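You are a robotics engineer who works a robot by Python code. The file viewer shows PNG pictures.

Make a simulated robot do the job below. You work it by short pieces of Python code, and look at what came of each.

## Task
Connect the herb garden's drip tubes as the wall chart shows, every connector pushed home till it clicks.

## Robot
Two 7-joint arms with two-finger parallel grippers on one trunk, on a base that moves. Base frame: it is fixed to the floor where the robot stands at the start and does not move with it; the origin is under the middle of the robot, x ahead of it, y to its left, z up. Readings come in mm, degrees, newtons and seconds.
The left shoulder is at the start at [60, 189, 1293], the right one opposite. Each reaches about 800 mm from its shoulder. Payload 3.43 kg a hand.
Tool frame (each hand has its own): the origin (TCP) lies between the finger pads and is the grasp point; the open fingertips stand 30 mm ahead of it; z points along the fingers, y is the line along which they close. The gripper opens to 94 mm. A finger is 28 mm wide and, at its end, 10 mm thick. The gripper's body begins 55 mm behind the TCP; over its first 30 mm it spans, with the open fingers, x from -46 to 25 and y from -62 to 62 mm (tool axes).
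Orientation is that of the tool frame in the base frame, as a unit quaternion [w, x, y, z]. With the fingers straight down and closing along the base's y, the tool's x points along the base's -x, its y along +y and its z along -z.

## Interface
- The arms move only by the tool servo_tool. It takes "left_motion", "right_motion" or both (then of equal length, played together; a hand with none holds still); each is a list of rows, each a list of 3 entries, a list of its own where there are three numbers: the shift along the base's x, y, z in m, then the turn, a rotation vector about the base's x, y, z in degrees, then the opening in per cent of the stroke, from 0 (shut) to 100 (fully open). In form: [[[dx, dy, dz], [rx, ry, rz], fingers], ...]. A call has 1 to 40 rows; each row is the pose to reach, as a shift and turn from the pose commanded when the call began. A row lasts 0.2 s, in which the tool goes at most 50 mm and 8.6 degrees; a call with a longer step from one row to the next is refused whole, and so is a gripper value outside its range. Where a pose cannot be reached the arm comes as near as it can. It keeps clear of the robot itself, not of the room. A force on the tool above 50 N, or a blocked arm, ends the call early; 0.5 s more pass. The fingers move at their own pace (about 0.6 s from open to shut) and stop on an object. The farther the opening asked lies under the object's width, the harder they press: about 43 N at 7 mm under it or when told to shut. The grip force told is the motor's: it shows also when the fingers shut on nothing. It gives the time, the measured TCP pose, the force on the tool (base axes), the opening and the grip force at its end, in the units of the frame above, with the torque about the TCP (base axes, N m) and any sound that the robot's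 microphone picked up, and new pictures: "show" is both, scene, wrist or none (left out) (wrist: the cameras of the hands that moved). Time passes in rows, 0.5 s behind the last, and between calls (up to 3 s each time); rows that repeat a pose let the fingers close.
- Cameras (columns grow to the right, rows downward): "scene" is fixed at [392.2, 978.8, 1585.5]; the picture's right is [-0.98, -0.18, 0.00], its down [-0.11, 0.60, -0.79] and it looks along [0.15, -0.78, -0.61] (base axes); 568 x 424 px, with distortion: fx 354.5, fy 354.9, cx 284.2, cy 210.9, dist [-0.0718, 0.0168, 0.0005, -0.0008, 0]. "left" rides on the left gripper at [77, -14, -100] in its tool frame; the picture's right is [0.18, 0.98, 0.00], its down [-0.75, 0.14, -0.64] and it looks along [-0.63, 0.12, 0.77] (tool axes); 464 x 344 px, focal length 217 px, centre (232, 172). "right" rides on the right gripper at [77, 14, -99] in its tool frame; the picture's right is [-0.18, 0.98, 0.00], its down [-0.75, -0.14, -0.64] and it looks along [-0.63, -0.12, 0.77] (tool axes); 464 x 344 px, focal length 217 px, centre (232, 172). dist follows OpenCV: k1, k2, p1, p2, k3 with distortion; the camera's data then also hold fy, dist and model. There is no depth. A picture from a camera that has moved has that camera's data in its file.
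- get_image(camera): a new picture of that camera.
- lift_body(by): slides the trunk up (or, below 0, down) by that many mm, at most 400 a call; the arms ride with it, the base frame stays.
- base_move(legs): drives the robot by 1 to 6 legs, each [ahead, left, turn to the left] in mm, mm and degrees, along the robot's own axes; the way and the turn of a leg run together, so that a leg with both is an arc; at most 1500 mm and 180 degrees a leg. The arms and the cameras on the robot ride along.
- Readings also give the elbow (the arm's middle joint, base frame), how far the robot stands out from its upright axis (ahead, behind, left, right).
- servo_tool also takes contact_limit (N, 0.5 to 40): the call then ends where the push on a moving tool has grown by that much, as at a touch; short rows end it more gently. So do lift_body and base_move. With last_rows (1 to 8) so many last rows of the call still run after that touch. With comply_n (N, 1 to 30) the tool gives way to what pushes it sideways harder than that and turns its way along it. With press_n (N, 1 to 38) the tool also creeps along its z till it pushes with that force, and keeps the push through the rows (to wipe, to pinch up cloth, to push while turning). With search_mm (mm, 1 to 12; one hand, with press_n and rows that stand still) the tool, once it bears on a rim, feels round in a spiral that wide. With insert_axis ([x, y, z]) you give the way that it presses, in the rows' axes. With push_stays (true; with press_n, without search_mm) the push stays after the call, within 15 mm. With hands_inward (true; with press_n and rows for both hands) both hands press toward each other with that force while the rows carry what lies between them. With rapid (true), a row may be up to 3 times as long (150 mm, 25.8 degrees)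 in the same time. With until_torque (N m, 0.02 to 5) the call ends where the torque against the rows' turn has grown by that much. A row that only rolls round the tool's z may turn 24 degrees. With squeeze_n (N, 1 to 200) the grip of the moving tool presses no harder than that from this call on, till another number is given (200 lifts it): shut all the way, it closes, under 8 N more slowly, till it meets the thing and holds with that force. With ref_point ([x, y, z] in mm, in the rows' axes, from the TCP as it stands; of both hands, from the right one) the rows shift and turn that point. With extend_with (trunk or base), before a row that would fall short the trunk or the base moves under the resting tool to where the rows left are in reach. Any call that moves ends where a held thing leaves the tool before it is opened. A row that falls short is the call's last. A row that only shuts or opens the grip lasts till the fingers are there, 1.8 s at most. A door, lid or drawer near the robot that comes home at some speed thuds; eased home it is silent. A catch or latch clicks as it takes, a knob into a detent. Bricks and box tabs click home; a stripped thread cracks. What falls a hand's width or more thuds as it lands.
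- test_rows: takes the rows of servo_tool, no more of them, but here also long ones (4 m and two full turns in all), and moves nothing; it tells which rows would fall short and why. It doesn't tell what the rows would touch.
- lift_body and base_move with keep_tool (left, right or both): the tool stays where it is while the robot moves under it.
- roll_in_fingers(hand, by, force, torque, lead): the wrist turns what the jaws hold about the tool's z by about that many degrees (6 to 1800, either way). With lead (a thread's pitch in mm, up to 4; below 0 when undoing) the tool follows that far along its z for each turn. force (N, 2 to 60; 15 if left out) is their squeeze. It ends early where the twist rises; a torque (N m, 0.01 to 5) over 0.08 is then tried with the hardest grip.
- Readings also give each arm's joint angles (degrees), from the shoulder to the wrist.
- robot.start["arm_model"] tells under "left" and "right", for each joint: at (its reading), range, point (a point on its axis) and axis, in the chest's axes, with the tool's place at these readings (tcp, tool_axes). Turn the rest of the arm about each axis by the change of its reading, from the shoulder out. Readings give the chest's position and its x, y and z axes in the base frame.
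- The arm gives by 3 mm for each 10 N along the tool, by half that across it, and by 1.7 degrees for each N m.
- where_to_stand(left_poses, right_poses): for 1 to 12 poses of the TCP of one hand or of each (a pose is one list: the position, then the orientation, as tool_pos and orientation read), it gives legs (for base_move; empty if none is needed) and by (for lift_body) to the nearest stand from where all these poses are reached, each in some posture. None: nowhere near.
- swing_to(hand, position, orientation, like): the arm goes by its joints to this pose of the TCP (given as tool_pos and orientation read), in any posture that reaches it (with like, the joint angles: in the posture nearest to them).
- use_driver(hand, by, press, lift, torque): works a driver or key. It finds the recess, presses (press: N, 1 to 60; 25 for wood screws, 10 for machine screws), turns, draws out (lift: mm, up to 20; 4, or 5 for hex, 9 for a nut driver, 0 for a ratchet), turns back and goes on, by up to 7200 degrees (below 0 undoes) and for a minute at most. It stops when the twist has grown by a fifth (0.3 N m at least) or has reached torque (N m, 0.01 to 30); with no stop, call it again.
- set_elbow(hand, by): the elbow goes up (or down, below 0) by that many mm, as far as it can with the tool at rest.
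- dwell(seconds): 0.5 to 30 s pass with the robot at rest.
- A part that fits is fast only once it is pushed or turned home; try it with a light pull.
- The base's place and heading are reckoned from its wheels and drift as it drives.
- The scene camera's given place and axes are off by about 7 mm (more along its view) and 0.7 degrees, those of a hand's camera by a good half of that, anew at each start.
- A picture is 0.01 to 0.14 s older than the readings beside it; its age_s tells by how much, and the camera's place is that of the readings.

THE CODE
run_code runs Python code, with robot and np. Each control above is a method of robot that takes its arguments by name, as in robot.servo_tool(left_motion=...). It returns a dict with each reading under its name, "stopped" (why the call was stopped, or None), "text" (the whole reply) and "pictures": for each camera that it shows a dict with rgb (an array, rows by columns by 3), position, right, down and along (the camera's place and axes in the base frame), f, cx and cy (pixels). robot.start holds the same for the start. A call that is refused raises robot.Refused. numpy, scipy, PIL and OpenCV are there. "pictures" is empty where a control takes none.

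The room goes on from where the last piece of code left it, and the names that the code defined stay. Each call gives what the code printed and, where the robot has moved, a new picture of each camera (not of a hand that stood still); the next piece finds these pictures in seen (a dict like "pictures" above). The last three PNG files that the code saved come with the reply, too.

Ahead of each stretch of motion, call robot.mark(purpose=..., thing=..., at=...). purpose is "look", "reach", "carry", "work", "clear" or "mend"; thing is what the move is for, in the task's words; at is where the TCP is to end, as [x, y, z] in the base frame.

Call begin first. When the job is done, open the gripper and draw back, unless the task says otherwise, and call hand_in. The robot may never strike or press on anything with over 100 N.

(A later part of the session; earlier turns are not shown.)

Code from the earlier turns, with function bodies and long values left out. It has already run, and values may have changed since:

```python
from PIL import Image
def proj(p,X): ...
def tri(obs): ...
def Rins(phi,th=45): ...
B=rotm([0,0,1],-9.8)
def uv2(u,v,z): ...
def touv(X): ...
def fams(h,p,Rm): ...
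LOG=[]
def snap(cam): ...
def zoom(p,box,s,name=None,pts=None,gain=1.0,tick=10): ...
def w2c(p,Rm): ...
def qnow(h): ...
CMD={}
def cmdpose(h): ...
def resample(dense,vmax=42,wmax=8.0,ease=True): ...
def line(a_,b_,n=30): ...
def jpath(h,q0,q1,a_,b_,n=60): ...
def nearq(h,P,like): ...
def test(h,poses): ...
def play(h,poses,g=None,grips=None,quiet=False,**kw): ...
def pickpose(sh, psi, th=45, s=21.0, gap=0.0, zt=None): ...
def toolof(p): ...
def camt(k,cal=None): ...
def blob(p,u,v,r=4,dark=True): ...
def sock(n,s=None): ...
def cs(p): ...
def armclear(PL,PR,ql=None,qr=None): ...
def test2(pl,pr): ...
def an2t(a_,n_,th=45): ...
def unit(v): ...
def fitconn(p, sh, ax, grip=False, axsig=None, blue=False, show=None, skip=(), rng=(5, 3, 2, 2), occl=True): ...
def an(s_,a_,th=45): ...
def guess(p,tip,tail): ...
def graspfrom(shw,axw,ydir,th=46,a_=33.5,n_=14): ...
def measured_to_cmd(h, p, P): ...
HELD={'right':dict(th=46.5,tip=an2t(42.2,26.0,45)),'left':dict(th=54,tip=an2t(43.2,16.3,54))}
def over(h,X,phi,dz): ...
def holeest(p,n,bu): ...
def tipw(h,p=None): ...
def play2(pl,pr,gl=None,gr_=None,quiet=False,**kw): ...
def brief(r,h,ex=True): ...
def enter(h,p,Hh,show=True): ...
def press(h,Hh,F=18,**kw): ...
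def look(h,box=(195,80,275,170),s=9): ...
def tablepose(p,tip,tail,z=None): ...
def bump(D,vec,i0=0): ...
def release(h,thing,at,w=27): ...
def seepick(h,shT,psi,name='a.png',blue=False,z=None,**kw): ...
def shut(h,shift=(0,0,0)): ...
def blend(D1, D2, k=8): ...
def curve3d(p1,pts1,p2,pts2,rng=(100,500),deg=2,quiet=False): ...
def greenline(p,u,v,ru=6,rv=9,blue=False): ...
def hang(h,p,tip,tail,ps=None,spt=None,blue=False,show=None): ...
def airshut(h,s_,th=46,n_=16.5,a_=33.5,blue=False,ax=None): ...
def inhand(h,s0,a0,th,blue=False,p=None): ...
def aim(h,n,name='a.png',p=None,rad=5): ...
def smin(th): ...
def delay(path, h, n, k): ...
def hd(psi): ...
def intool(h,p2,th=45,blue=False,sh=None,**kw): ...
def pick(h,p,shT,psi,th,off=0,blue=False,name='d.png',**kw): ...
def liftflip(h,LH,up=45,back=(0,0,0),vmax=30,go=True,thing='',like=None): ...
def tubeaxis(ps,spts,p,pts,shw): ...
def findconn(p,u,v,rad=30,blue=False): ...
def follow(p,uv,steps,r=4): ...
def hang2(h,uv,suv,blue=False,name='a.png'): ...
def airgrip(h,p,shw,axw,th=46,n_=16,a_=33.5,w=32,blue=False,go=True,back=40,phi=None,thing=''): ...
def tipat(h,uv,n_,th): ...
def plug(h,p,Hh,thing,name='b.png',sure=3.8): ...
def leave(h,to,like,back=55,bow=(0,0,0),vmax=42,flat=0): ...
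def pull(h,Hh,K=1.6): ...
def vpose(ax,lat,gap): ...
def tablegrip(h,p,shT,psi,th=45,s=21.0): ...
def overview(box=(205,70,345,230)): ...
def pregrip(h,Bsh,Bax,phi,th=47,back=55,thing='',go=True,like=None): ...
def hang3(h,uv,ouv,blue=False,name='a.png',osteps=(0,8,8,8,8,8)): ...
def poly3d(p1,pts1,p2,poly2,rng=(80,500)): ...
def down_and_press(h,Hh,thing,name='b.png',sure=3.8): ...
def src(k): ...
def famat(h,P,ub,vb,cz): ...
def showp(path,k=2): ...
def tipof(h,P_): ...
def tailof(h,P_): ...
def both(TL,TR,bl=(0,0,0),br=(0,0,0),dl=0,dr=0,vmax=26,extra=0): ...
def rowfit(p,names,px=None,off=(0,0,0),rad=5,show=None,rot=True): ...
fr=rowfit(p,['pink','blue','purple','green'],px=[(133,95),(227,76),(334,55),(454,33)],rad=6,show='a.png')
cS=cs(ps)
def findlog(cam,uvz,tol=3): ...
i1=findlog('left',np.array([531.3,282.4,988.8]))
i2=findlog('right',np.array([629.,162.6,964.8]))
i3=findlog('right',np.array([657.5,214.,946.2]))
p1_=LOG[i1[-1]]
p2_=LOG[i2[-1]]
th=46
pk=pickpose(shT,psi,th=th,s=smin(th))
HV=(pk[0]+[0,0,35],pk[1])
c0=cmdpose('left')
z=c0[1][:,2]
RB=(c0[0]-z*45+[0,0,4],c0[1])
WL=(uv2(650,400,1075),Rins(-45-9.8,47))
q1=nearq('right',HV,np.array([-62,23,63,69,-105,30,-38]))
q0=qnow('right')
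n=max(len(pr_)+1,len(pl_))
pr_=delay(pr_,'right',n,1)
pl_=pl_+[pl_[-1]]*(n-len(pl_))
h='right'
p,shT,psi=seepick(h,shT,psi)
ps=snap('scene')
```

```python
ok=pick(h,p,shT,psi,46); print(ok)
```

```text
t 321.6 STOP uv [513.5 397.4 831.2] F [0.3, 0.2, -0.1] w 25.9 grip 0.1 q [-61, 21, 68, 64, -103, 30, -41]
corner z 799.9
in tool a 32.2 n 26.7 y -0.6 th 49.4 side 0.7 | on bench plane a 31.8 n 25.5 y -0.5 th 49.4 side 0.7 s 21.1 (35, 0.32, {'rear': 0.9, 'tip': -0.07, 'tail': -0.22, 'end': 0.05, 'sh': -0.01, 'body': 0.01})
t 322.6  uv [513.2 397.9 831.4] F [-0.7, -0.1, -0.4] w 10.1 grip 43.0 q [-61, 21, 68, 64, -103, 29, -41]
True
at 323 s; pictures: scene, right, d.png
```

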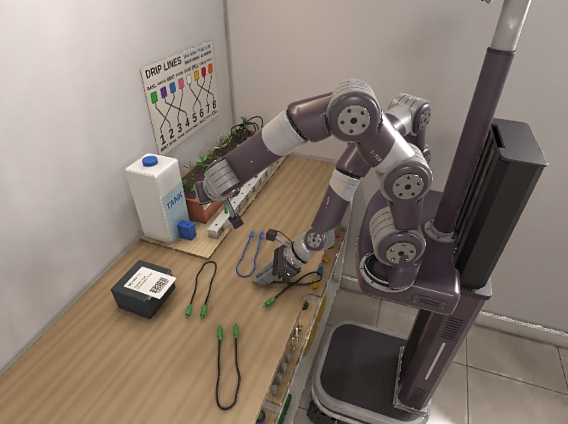

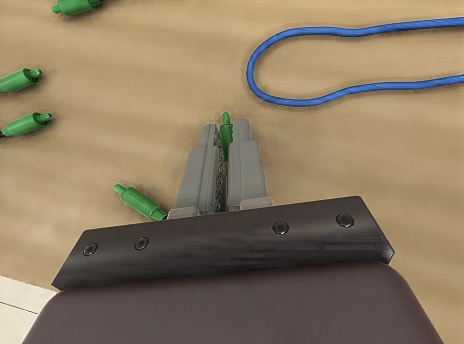

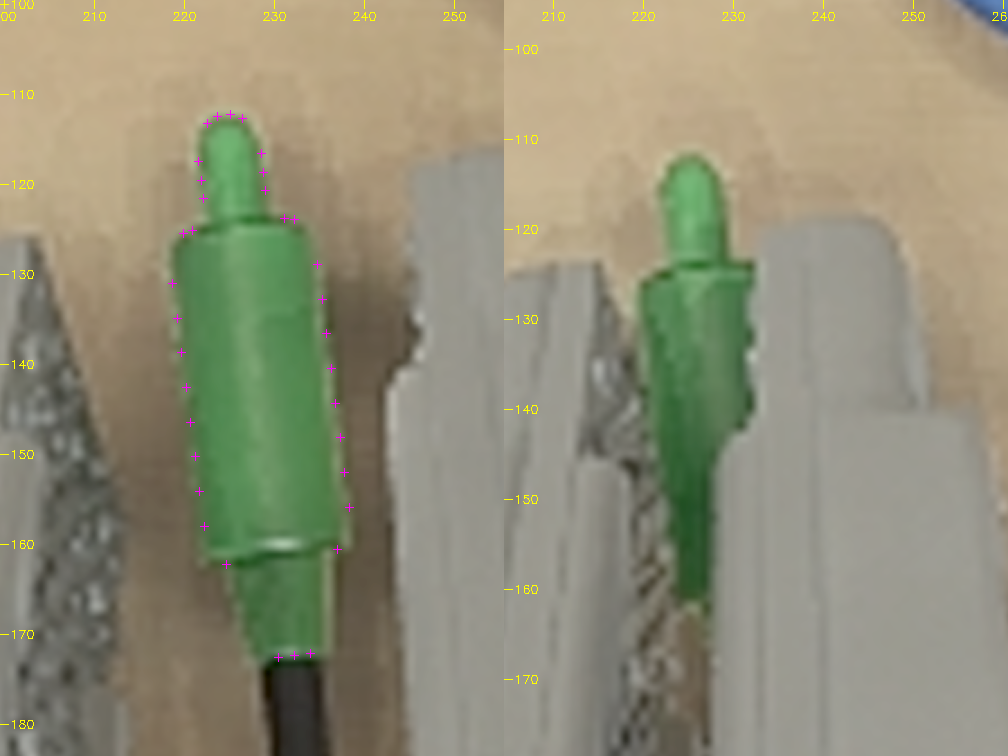

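```python
HELD[h]['th']=48
LH=over(h,uv2(620,-10,1104),15,0); print(fams(h,*w2c(*LH)))
c0=cmdpose(h); U=(c0[0]+B@np.array([0,-10,45.]),c0[1])
q0=nearq(h,U,qnow(h))
for like in ([15,-10,30,105,70,22,-90],[15,-10,30,105,-110,-22,90]):
    q1=nearq(h,LH,np.array(like)); print(q0,q1)
    D2=jpath(h,q0,q1,U,LH,60)
    path=resample(blend(line(c0,U,9),bump(D2,B@np.array([-35,10,55.])),5),vmax=30); showp(path,3); print(len(path),test(h,path),min(int(armclear(cmdpose('left'),P_)) for P_ in path))
print('slerp'); path=resample(blend(line(c0,U,9),bump(line(U,LH,60),B@np.array([-35,10,55.])),5),vmax=30); showp(path,3); print(len(path),test(h,path))
```

```text
[([18, -13, 18, 116, 58, 29, -78], 5), ([18, -13, 18, 116, -122, -29, 102], 5)]
[ -60.4   14.    62.3   73.7 -100.4   28.8  -44.6] [ 18.3  -3.9   1.9 125.   61.5  27.7 -82.1]
[513.  394.8 845.7] tail [512. 394. 819.] ax [0.95, 0.3, 0.04] z [0.67, 0.21, -0.72]
[532.3 350.  902.3] tail [529. 351. 875.] ax [1.0, 0.08, -0.01] z [0.66, 0.1, -0.75]
[551.9 286.  944.9] tail [547. 292. 919.] ax [0.95, -0.29, -0.13] z [0.58, -0.05, -0.81]
[556.3 226.6 983.3] tail [553. 238. 959.] ax [0.76, -0.58, -0.28] z [0.46, -0.12, -0.88]
[ 553.7  176.4 1017.2] tail [553. 193. 996.] ax [0.49, -0.74, -0.46] z [0.36, -0.09, -0.93]
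[ 552.7  134.9 1047.3] tail [ 558.  155. 1030.] ax [0.21, -0.74, -0.64] z [0.31, 0.0, -0.95]
[ 558.8   97.5 1075. ] tail [ 571.  118. 1063.] ax [-0.01, -0.6, -0.8] z [0.34, 0.12, -0.93]
[ 572.1   57.6 1102.1] tail [ 592.   75. 1096.] ax [-0.11, -0.37, -0.92] z [0.46, 0.21, -0.86]
[ 587.6   10.1 1130.3] tail [ 612.   21. 1130.] ax [-0.07, -0.11, -0.99] z [0.63, 0.22, -0.74]
27 every row is in reach 66
[ -60.4   14.    62.3   73.7 -100.4   28.8  -44.6] [  18.3   -3.9    1.9  125.  -118.5  -27.7   97.9]
[513.  394.8 845.5] tail [512. 394. 819.] ax [0.95, 0.3, 0.04] z [0.67, 0.21, -0.72]
[534.4 372.3 908.6] tail [531. 377. 882.] ax [0.99, 0.13, 0.01] z [0.65, 0.21, -0.73]
[566.5 338.4 963.2] tail [563. 350. 939.] ax [0.98, -0.15, -0.1] z [0.64, 0.22, -0.74]
[ 593.1  292.8 1015.3] tail [592. 311. 996.] ax [0.89, -0.38, -0.26] z [0.64, 0.23, -0.74]
[ 612.4  237.4 1061.3] tail [ 616.  260. 1047.] ax [0.72, -0.52, -0.45] z [0.64, 0.24, -0.73]
[ 623.2  175.3 1098.3] tail [ 633.  199. 1090.] ax [0.51, -0.56, -0.65] z [0.66, 0.24, -0.72]
[ 624.4  110.6 1124.4] tail [ 641.  132. 1121.] ax [0.3, -0.48, -0.83] z [0.67, 0.23, -0.7]
[ 615.8   47.9 1139.4] tail [ 638.   64. 1140.] ax [0.12, -0.3, -0.95] z [0.69, 0.22, -0.69]
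[ 597.9   -8.5 1145. ] tail [ 623.   -0. 1147.] ax [0.01, -0.05, -1.0] z [0.71, 0.2, -0.67]
26 every row is in reach 27
slerp
[513.  394.8 845.8] tail [512. 394. 819.] ax [0.95, 0.3, 0.04] z [0.67, 0.21, -0.72]
[510.8 357.6 911.6] tail [511. 352. 885.] ax [0.88, 0.47, 0.02] z [0.67, 0.2, -0.72]
[508.8 307.  968.1] tail [514. 295. 944.] ax [0.71, 0.69, -0.08] z [0.67, 0.19, -0.72]
[ 510.6  255.1 1018.6] tail [ 522.  239. 1000.] ax [0.51, 0.82, -0.25] z [0.68, 0.18, -0.71]
[ 517.8  201.7 1060.6] tail [ 535.  185. 1047.] ax [0.29, 0.84, -0.46] z [0.69, 0.17, -0.71]
[ 531.   146.5 1093.1] tail [ 553.  133. 1086.] ax [0.11, 0.73, -0.68] z [0.7, 0.17, -0.7]
[ 549.9   89.8 1116.7] tail [ 576.   82. 1115.] ax [-0.01, 0.52, -0.85] z [0.71, 0.17, -0.68]
[ 573.    31.8 1133.7] tail [ 600.   32. 1135.] ax [-0.04, 0.24, -0.97] z [0.72, 0.18, -0.67]
[ 594.   -17.  1145.1] tail [ 620.  -10. 1148.] ax [-0.0, 0.0, -1.0] z [0.72, 0.19, -0.67]
25 right hand would fall short: row 16, 17, 18, 19, 20, 21, 22, 23, 24, 25 (row 16: joint 4, 7 at its end (1 is at the shoulder); short by 21.0 mm and 8.0 degrees; another posture of the arm reaches the last pose; with extend_with the robot looks for a place from which the rows are in reach)
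at 323 s; pictures: scene
```

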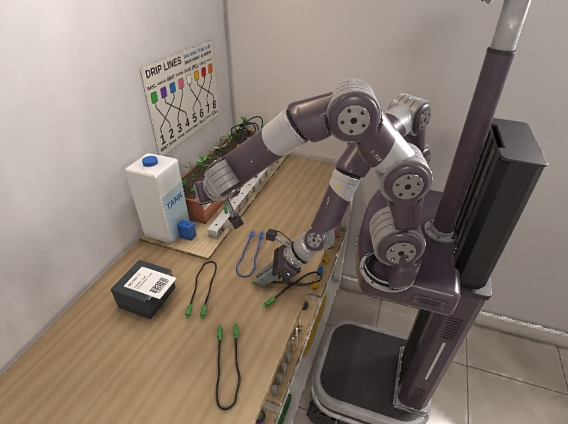

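```python
LH=over(h,uv2(622,20,1104),15,0); q1=nearq(h,LH,np.array([15,-10,30,105,70,22,-90])); print(q1)
D2=jpath(h,q0,q1,U,LH,60)
path=resample(blend(line(c0,U,9),bump(D2,B@np.array([-45,0,65.])),5),vmax=28); t=test(h,path); ac=min(int(armclear(cmdpose('left'),P_)) for P_ in path); print(len(path),t,ac)
if 'every row' in t and ac>30:
    robot.mark(purpose='carry',thing='drip tube for THYME',at=[float(x) for x in LH[0]]); r=play(h,path)
```

```text
[ 11.8  -5.3   2.6 125.7  59.4  22.9 -75.8]
27 every row is in reach 66
t 329.3  uv [ 595.5   13.4 1145. ] F [0.8, 0.0, -0.8] w 10.2 grip 43.1 q [11, -19, 26, 112, 51, 24, -67]
    err [-0.4  0.4 -0.1] 0.5
at 329 s; pictures: scene, right
```

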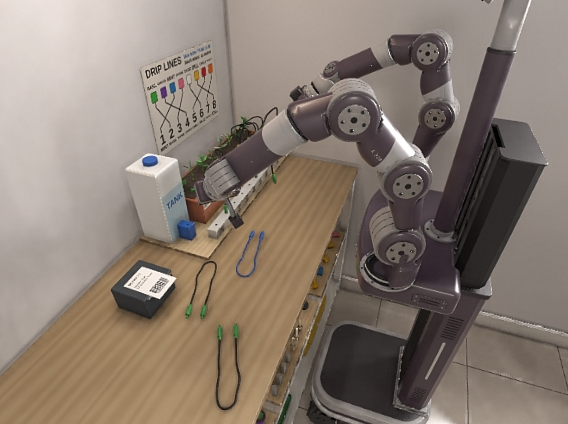

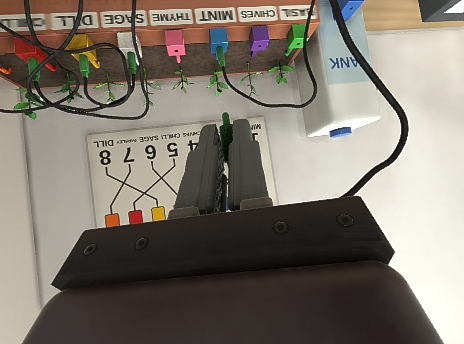

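```python
ps,pl,pr=overview((230,90,330,220))
```

```text
at 333 s; pictures: a.png, b.png
```

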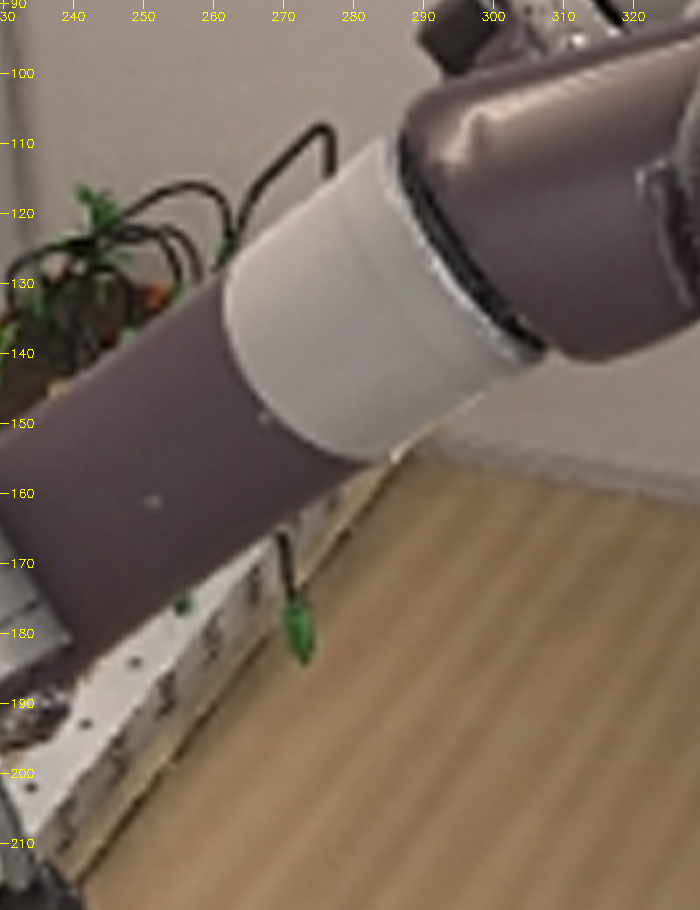

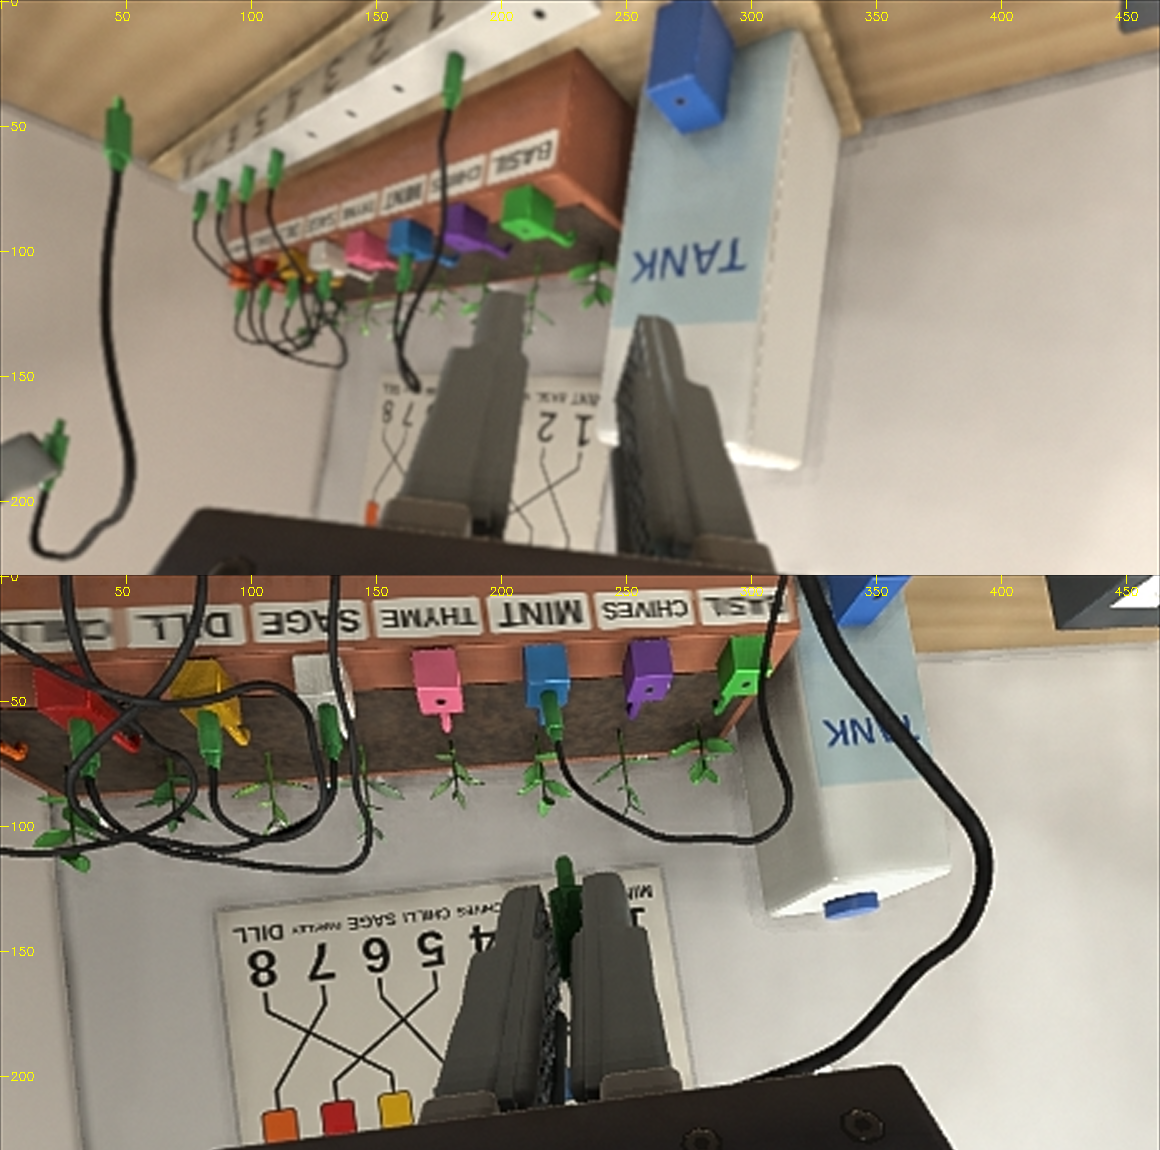

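```python
cL,cS,cR=cs(pl),cs(ps),cs(pr)
Xt,r1=tri([(cL,47,39),(cS,273.2,184.5)]); Xe,r2=tri([(cL,46.5,68),(cS,271.3,175.3)]); print(touv(Xt),touv(Xe),np.linalg.norm(Xt-Xe),r1,r2)
X=poly3d(cR,[(324,1),(332,22),(345,42),(362,65),(380,88),(392,110)],cL,[(46.5,68),(44,85),(42.5,110),(43,140),(48,165),(52,185),(50,203)])
Bax=unit(Xt-Xe); Bsh=Xt-Bax*9.9; print(touv(Bax*100))
for phi in (-20,-35,-50,-65):
    print(phi,end=' '); pregrip('left',Bsh,Bax,phi,go=False)
PT1=pl; ptank=[i for i in findlog('left',np.array([675.2,257,946.4]))]; PT0=LOG[ptank[-1]]
b0=blob(PT0,409,102,4); b1=blob(PT1,271.7,40.4,3); Xk,rr=tri([(cs(PT0),*b0),(cs(PT1),*b1)]); print('tank',b0,b1,touv(Xk),rr)
```

```text
[612.1  69.7 919.6] [615.1  78.8 961.6] 43.07159838798626 [array([-0.3, -0.5]), array([-0.1, -0.1])] [array([-0.9, -0.9]), array([-0.3, -0.3])]
(324, 1) [ 616.8  109.5 1026.6] 0.5
(332, 22) [ 618.2  114.2 1042.7] 0.4
(345, 42) [ 619.   122.8 1058.8] 0.5
(362, 65) [ 621.4  135.8 1077.1] 0.4
(380, 88) [ 624.1  150.4 1096. ] 0.3
(392, 110) [ 627.5  160.9 1114.2] 0.2
[ -7.  -21.  -97.5]
-20 13 [([-41, -4, 72, 68, -121, 8, 145], 14), ([-41, 24, 19, 107, 20, -21, 4], 39)] {} arms 93 70 left hand would fall short: row 11, 12, 13, 14 (row 11: joint 2, 5 at its end (1 is at the shoulder); short by 29.0 mm and 3.0 degrees; another posture of the arm reaches the last pose; with extend_with the robot looks for a place from which the rows are in reach)
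-35 12 [([-34, 1, 63, 78, 145, 16, -138], 18), ([-34, 27, 17, 111, -20, -27, 27], 36)] {} arms 121 82 every row is in reach
-50 12 [([-27, 9, 54, 82, 119, 29, -129], 25), ([-27, 29, 17, 108, -49, -34, 37], 38)] {} arms 138 94 every row is in reach
-65 11 [([-22, 5, 72, 59, 91, 40, -114], 15), ([-22, 31, 20, 100, -72, -42, 44], 45)] {} arms 150 104 every row is in reach
tank (408.2125, 101.85) (271.64630292816514, 40.14809353275753) [819.4 307.3 866.9] [array([-0.2,  0.2]), array([ 0.1, -0.1])]
at 338 s; pictures: scene
```

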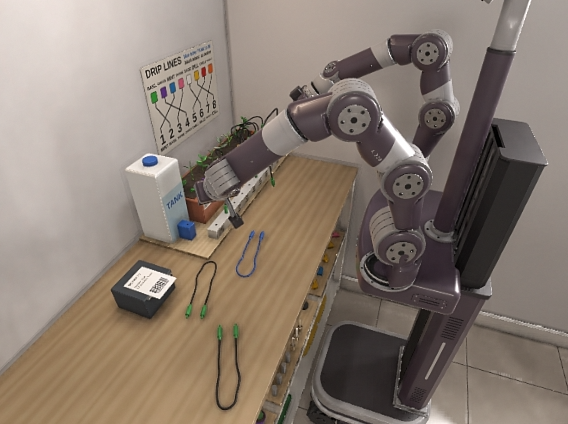

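```python
r=pregrip('left',Bsh,Bax,-50,thing='free connector of the drip tube for THYME')
```

```text
12 [([-27, 9, 54, 82, 119, 29, -129], 25), ([-27, 29, 17, 108, -49, -34, 37], 38)] {} arms 138 94 every row is in reach
t 344.4  uv [570.7 133.2 954.6] F [0.3, 0.3, -0.1] w 41.4 grip 0.1 q [-24, 2, 56, 95, 125, 35, -139]
    err [0.9 0.2 1.1] 0.36
at 344 s; pictures: scene, left
```

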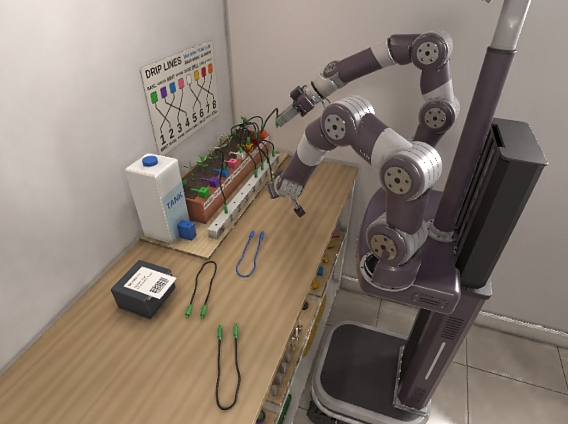

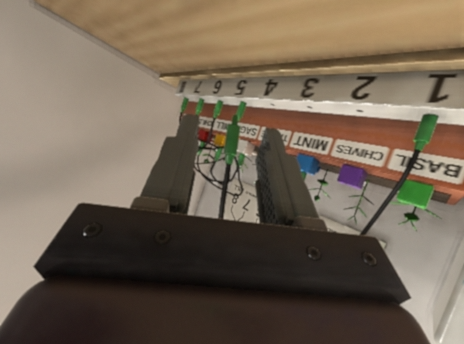

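```python
h='left'; p=snap(h); c_=cs(p); T,Rm=toolof(p); sh_=[]
s_,ax_,info=fitconn(p,Rm.T@(Bsh-T),Rm.T@Bax,axsig=3,show=sh_,rng=(4,3,2,2)); print(touv(T+Rm@s_),np.round(touv(Rm@ax_*100)),an(s_,ax_,47),info)
Image.fromarray(np.hstack([zoom(p,(205,95,261,179),9,pts=[proj(c_,Xt),proj(c_,Xe)],gain=1.4),sh_[0]])).save('a.png')
```

```text
[624.4  64.6 926.6] [-30. -13. -95.] a 37.9 n 82.1 y 5.4 th 59.2 side -7.5 (25, 0.93, {'rear': 0.92, 'tip': -1.48, 'end': -0.42, 'sh': 1.44, 'body': -0.07})
at 348 s; pictures: a.png
```

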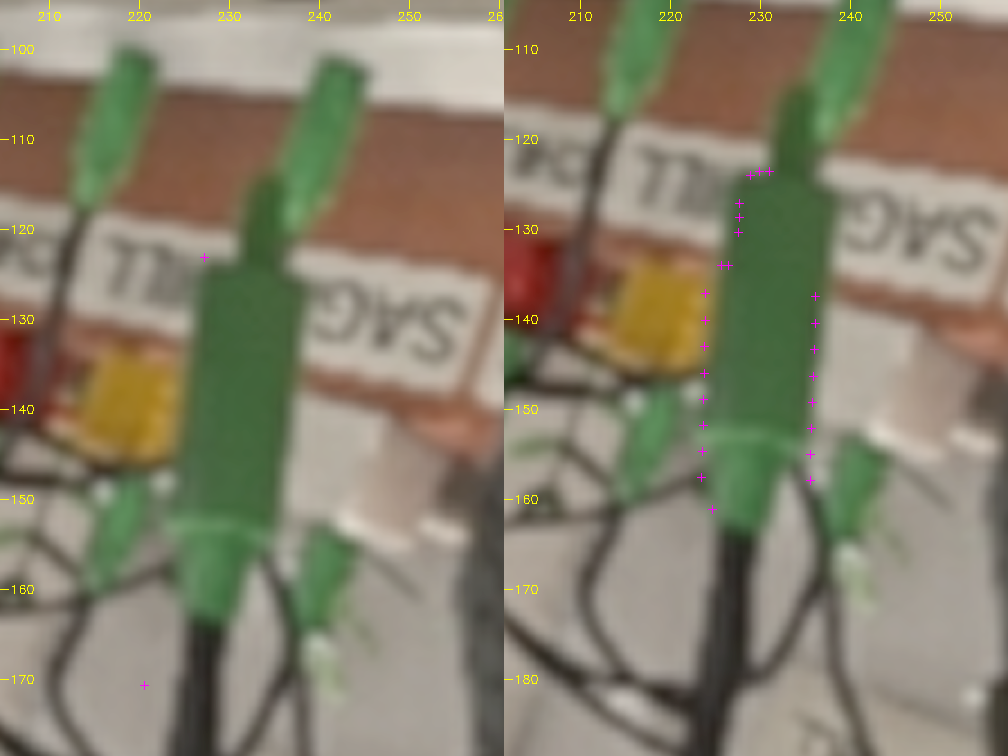

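```python
sh_=[]; s_,ax_,info=fitconn(p,*guess(p,np.array([234.3,114.]),np.array([227.3,164.])),axsig=6,show=sh_,rng=(2.5,2,1.5,1.5)); print('mono',touv(T+Rm@s_),np.round(touv(Rm@ax_*100)),an(s_,ax_,47),info)
X1,r1=tri([(cL,47,39),(c_,234.3,114)]); X2,r2=tri([(cL,46.5,68),(c_,227.3,164)]); print(touv(X1),touv(X2),np.linalg.norm(X1-X2),r1,r2,np.round(touv(unit(X1-X2)*100)))
pr=snap('right'); ps=snap('scene')
hp=follow(p,np.array([227.3,164.]),[5,10,10,10,10],4); print(hp)
Image.fromarray(np.hstack([sh_[0],zoom(pl,(20,20,76,104),9),zoom(ps,(250,145,292,208),12)])).save('a.png')
op=follow(pr,(324,2),[0,8,8,8,8,8],5); X=curve3d(p,hp,pr,op,rng=(100,350),deg=1); d=unit(X[0]-X[-1]); print('tube dir',np.round(touv(d*100)))
```

```text
mono [617.2  72.4 919.2] [-15. -12. -98.] a 43.9 n 70.7 y 6.1 th 54.2 side -0.0 (35, 0.46, {'rear': 0.54, 'tip': 0.28, 'tail': -0.9, 'end': 0.1, 'sh': -0.26, 'body': 0.2})
[613.6  70.  914.5] [618.1  78.  957.9] 44.31128455603307 [array([ 1.7, -3.3]), array([-3.9,  4.5])] [array([ 2.2, -2.3]), array([-3.6,  3.2])] [-10. -18. -98.]
[(227.13774834437086, 169.0), (226.7777777777778, 179.0), (223.4650466045273, 189.0), (222.43894601542414, 199.0), (221.21683309557775, 209.0)]
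(227.13774834437086, 169.0) [620.3  80.7 958.3] [276.6 -74.6] 0.1
(226.7777777777778, 179.0) [620.5  84.2 966.7] [282.4 -64.2] 0.1
(223.4650466045273, 189.0) [619.   85.9 975.8] [286.9 -55.5] 0.2
(222.43894601542414, 199.0) [618.8  89.  984.1] [292.4 -46. ] 0.0
(221.21683309557775, 209.0) [618.5  91.9 992.2] [297.6 -36.5] 0.0
tube dir [  5. -31. -95.]
at 351 s; pictures: a.png
```

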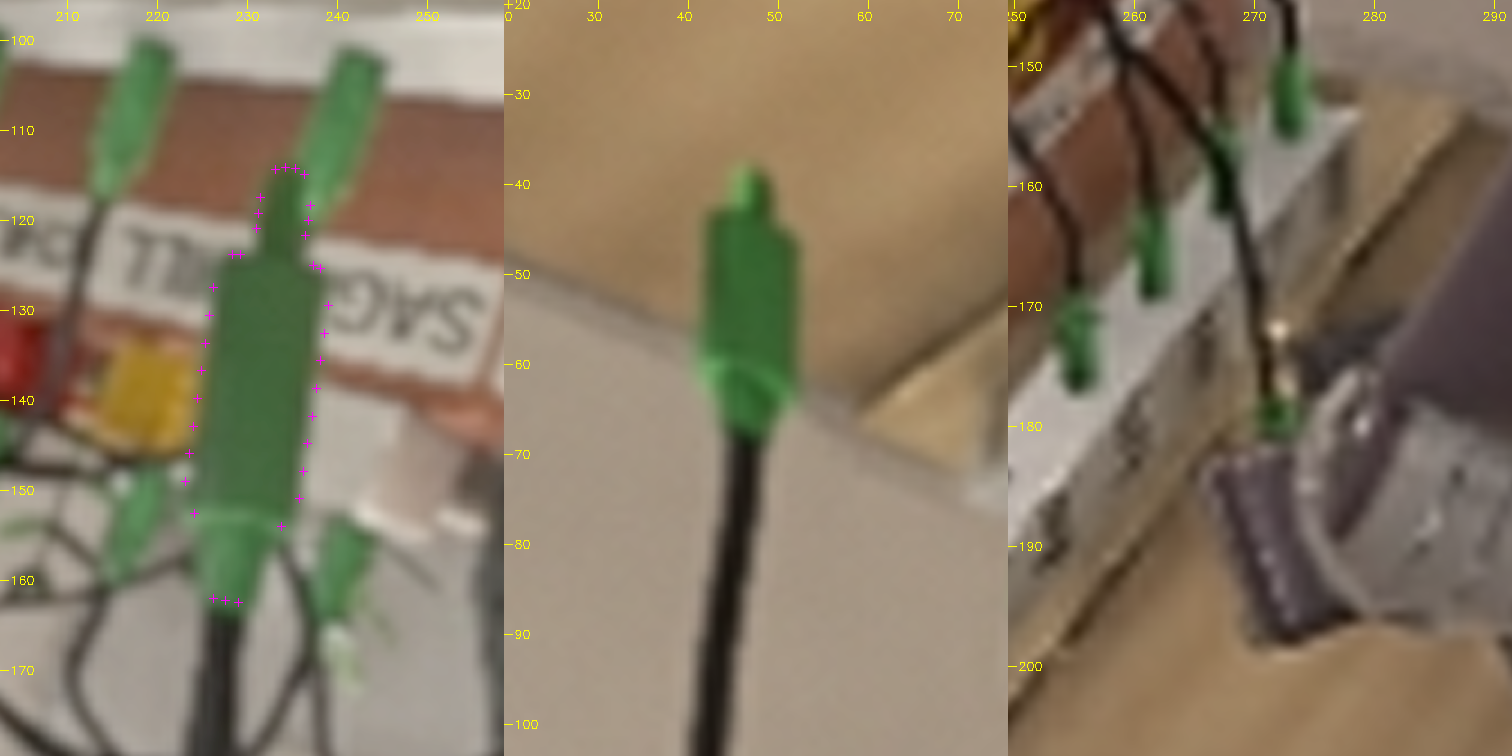

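```python
shw=uv2(617.0,72.9,919.6); axw=B@unit(np.array([-.095,-.185,-.978]))
res=airgrip(h,p,shw,axw,th=47,n_=16.5,a_=33.5,w=32,thing='free connector of the drip tube for THYME')
```

```text
5 arms 98 {}
every row is in reach
t 353.0  uv [611.   92.8 950.8] F [0.1, 0.0, 0.8] w 32.3 grip 0.0 q [-27, 14, 47, 85, 117, 29, -128]
expected a 33.8 n 16.0 y -0.7 th 46.7 side -0.2 | fit a 33.2 n 13.8 y -0.2 th 51.4 side -1.0 (33, 0.58, {'rear': 1.31, 'tip': 0.28, 'tail': -0.87, 'end': 0.08, 'sh': -0.4, 'body': 0.1})
at 354 s; pictures: scene, left, b.png
```

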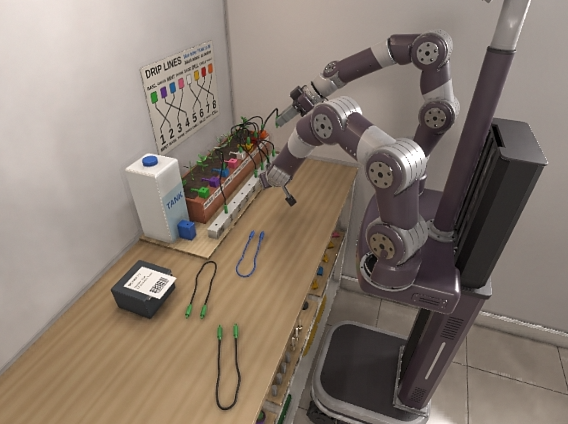

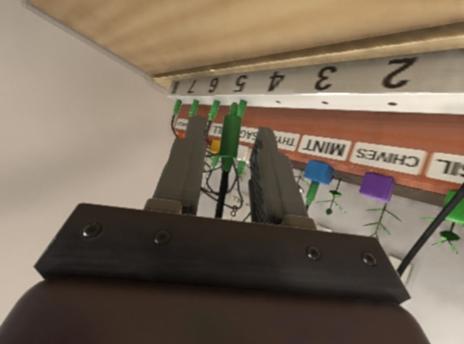

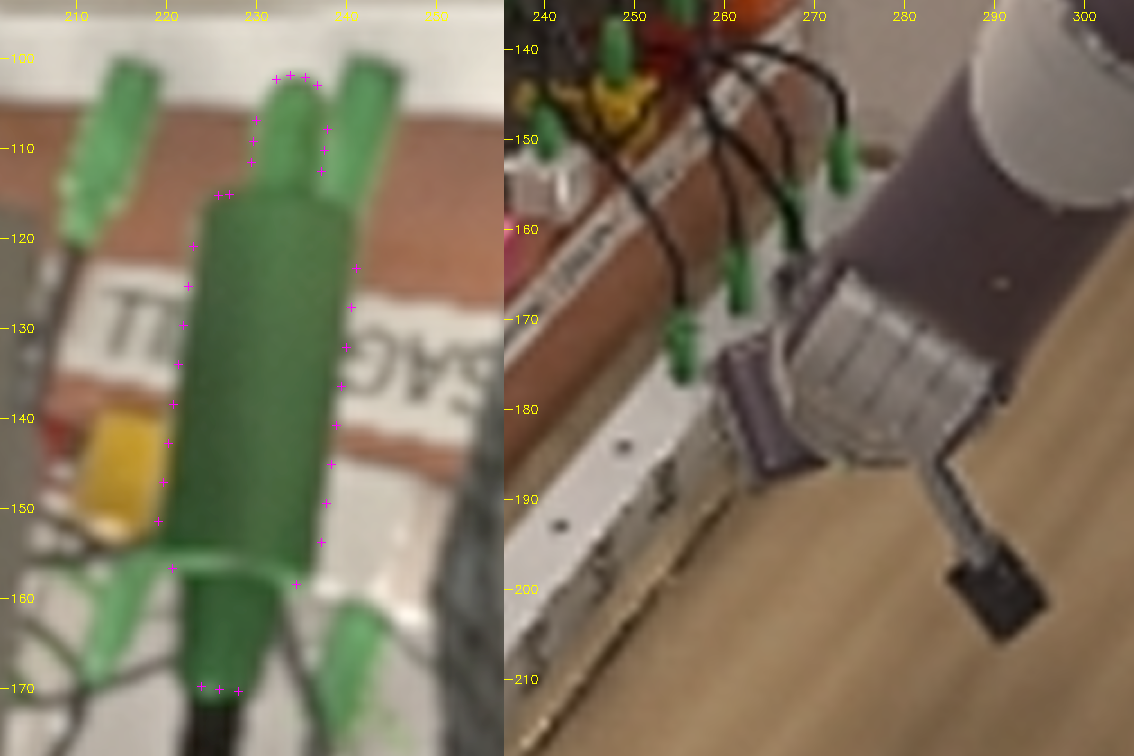

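```python
cam=camt(h)
for th_ in (47,50):
    for n_ in (14,16,18):
        tp=tipat(h,(234.3,102.2),n_,47); print(th_,n_,an(tp,an2t(1,0,th_),47),proj(cam,tp-43.7*an2t(1,0,th_)))
s_=an2t(33.6,15.3,47)+[0,-.2,0]
out=airshut(h,s_,47,16,33.5)
Image.fromarray(look(h,(205,90,261,174))).save('a.png')
```

```text
47 14 a 43.3 n 14.0 y -0.5 th 47.0 side 0.0 [224.9 169.5]
47 16 a 44.1 n 16.0 y -0.3 th 47.0 side 0.0 [225.1 168.5]
47 18 a 44.9 n 18.0 y -0.1 th 47.0 side 0.0 [225.2 167.5]
50 14 a 43.3 n 14.0 y -0.5 th 50.0 side 0.0 [224.6 169.5]
50 16 a 44.1 n 16.0 y -0.3 th 50.0 side 0.0 [224.8 168.6]
50 18 a 44.9 n 18.0 y -0.1 th 50.0 side 0.0 [224.9 167.6]
t 358.4  uv [609.7  94.1 950.7] F [-0.1, -0.6, -1.1] w 10.6 grip 43.0 q [-27, 14, 47, 86, 117, 29, -128]
in hand a 34.0 n 16.3 y 0.4 th 47.1 side -0.2 (13, 0.34, {'end': -0.06, 'sh': 0.11, 'tip': 0.24})
at 359 s; pictures: scene, left, a.png
```

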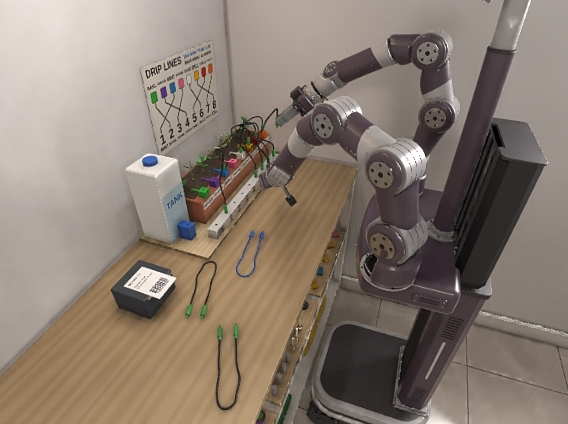

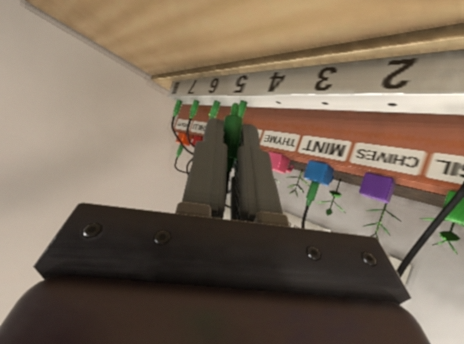

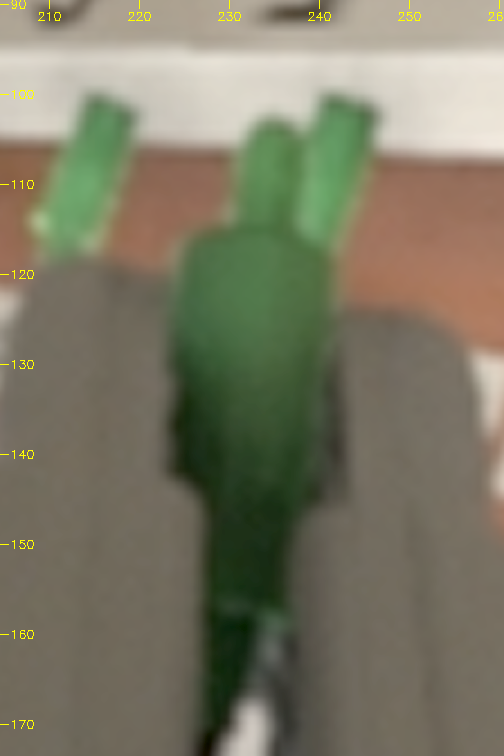

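```python
HELD['left']=dict(th=48,tip=tipat('left',(235.0,103.0),14.3,47)); print(an(HELD['left']['tip'],an2t(1,0,47),47))
HELD['right']['tip']=tipat('right',(225.2,112.2),25.5,46); print(an(HELD['right']['tip'],an2t(1,0,46),46))
TR=over('right',fr('pink'),5,20); TL=over('left',uv2(682,118,905),-42,0)
print(fams('right',*w2c(*TR)),fams('left',*w2c(*TL)),fams('left',*w2c(*over('left',sock('p3'),-38,0))))
PL,PR,t=both(TL,TR,bl=(0,8,0),br=(0,0,22),dl=0)
for x,y in zip(PL,PR): print(touv(tipof('left',x)),touv(tipof('right',y)))
```

```text
a 43.0 n 14.3 y 0.1 th 47.0 side 0.0
a 41.9 n 25.5 y 0.1 th 46.0 side 0.0
[([7, 30, 24, 79, 92, 9, -101], 45), ([7, 30, 24, 79, -88, -9, 79], 47)] [([-25, 19, 43, 80, 125, 15, -137], 34), ([-25, 25, 31, 89, -47, -17, 34], 42)] [([-30, 37, 49, 48, 97, 6, -103], 45), ([-30, 40, 39, 57, -59, -7, 53], 54)]
11 arms [100, 105, 110, 102, 96, 91, 86, 84, 83, 86, 87] 
 tails [202, 197, 194, 192, 190, 189, 188, 188, 190, 195, 197]
 L {} R {'planter': (57, 10), 'drip': (31, 10)}
arms [105, 96, 84, 87] L {} R {'planter': (57, 10), 'drip': (31, 10)}
every row is in reach
None
[617.1  78.  908.7] [ 633.6   17.9 1099. ]
[620.7  81.5 908.5] [ 656.6   13.4 1088.3]
[625.2  85.7 908.2] [ 679.     9.  1076.4]
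[632.9  92.1 907.7] [ 700.5    4.8 1063. ]
[640.5  98.5 907.2] [ 720.9    0.8 1047.9]
[648.8 104.  906.7] [ 740.2   -3.  1031.5]
[657.8 108.5 906.2] [ 758.6   -6.7 1014.1]
[666.7 113.  905.7] [776.3 -10.1 995.8]
[672.5 115.2 905.4] [793.5 -13.5 977.1]
[677.3 116.6 905.2] [810.3 -16.8 958.1]
[682. 118. 905.] [818.6 -18.5 948.5]
at 362 s; pictures: scene
```

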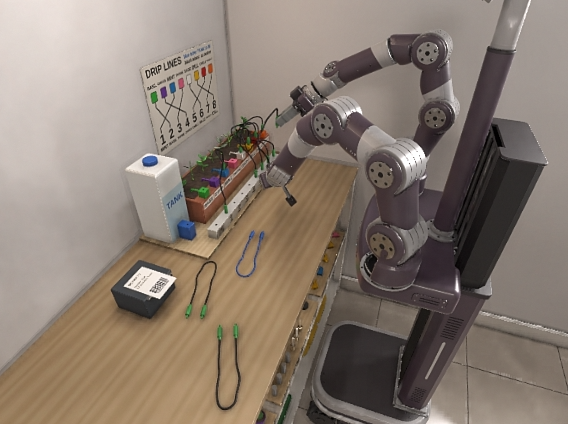

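```python
robot.mark(purpose='carry',thing='drip tube connector to the THYME dripper',at=[float(x) for x in TR[0]])
r=play2(PL,PR)
h='right'; p,Hh,bu=aim(h,'pink')
ps=snap('scene'); zoom(ps,(170,90,310,230),7,'b.png')
```

```text
left t 365.2  uv [672.1 127.1 949.4] F [0.0, 0.0, 0.2] w 10.6 grip 43.2 q [-26, 15, 49, 76, 122, 14, -134]
    err [ 1.1 -1.1  1.6] 0.43
right t 365.2  uv [790.4 -21.2 988.6] F [0.3, 1.2, 0.7] w 10.5 grip 42.9 q [8, 21, 42, 66, 70, 10, -78]
    err [-1.4  0.  -0.9] 0.34
pink pred [216.8  84.7] seen [221.7  84.4] seen-model [0.7 3.5 0. ] tip-hole [ 1.8 -0.4 19.9]
at 365 s; pictures: scene, right, left, a.png, b.png
```

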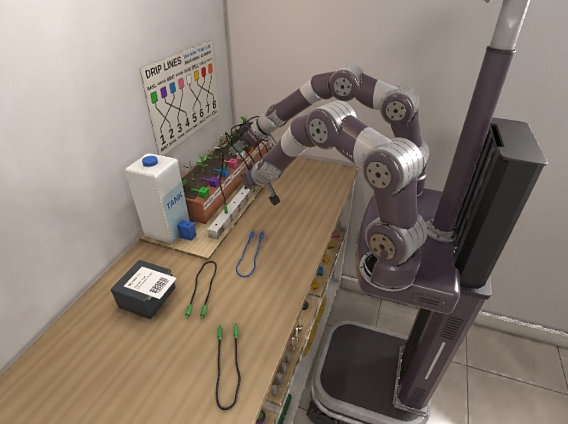

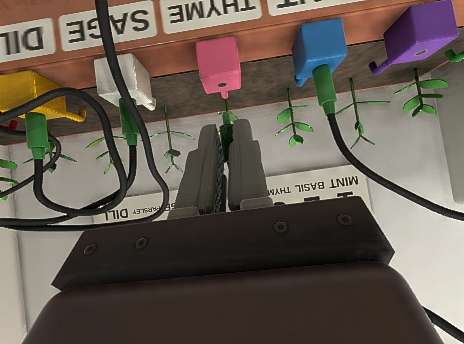

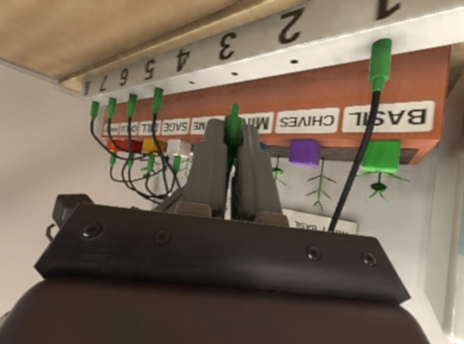

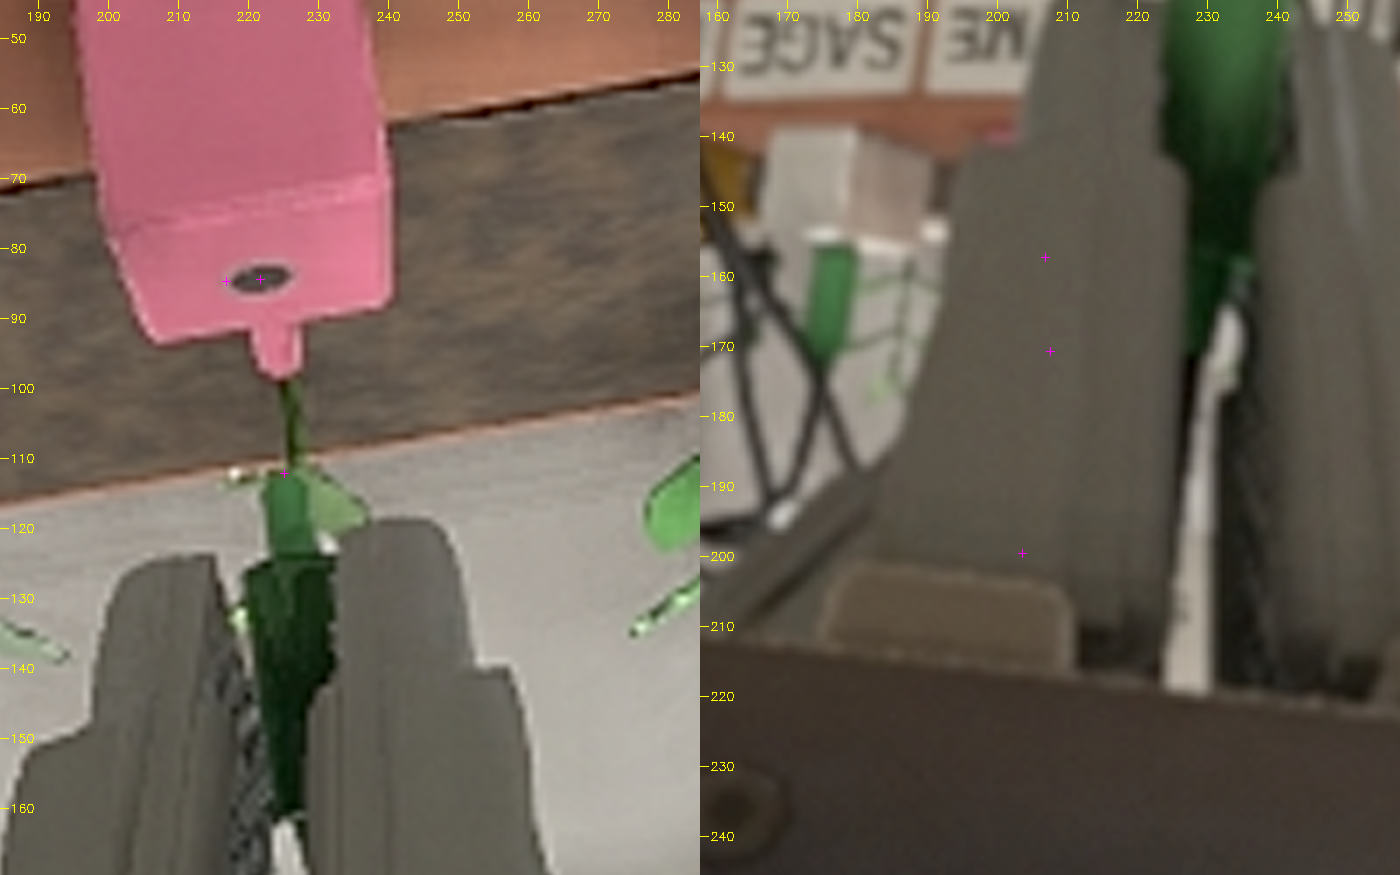

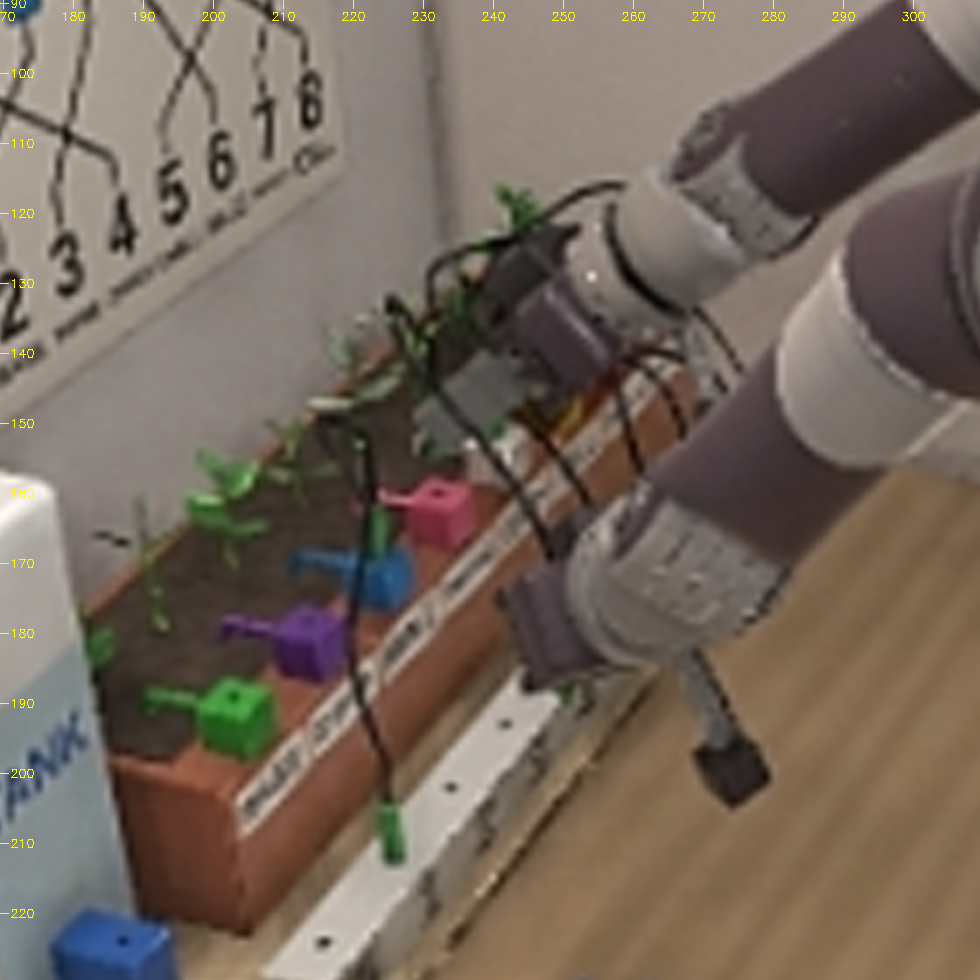

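```python
fr2=rowfit(p,['pink','purple'],px=[(221.7,84.4),(420.5,52.5)],rad=6,rot=False)
Hh=(fr2('pink')*2+fr('pink'))/3; Hh=Hh+ (fr2('pink')-Hh)@hd(90-9.8)*hd(90-9.8); print(touv(Hh),'tip-hole',touv(tipw(h,p)-Hh))
ok=plug(h,p,Hh,'THYME dripper',sure=3.5)
```

```text
shift [1.  3.5 0.6] rot -0.00 res [0.2, 1.0, -0.2, -1.0]
[817.5 -19.2 928.6] tip-hole [ 0.5 -0.4 19.4]
offset before entry [-0.9  0.2  2.4]
t 368.4 STOP uv [791.2 -21.  965.3] F [0.1, 0.1, -0.5] w 10.4 grip 43.0 q [8, 19, 53, 58, 75, 10, -83]
depth 4.2 False
t 369.8  uv [789.4 -20.7 958.4] F [-1.0, -0.4, 14.8] w 10.4 grip 43.1 q [8, 19, 58, 53, 77, 10, -85]
    heard: snap
depth 10.7 xy [-0.5  0.9]
t 370.6  uv [790.  -20.8 958.9] F [2.2, 0.2, -4.6] w 10.4 grip 43.2 q [8, 19, 54, 57, 75, 10, -83]
after pull depth 10.8
seated
at 371 s; pictures: scene, right, b.png
```

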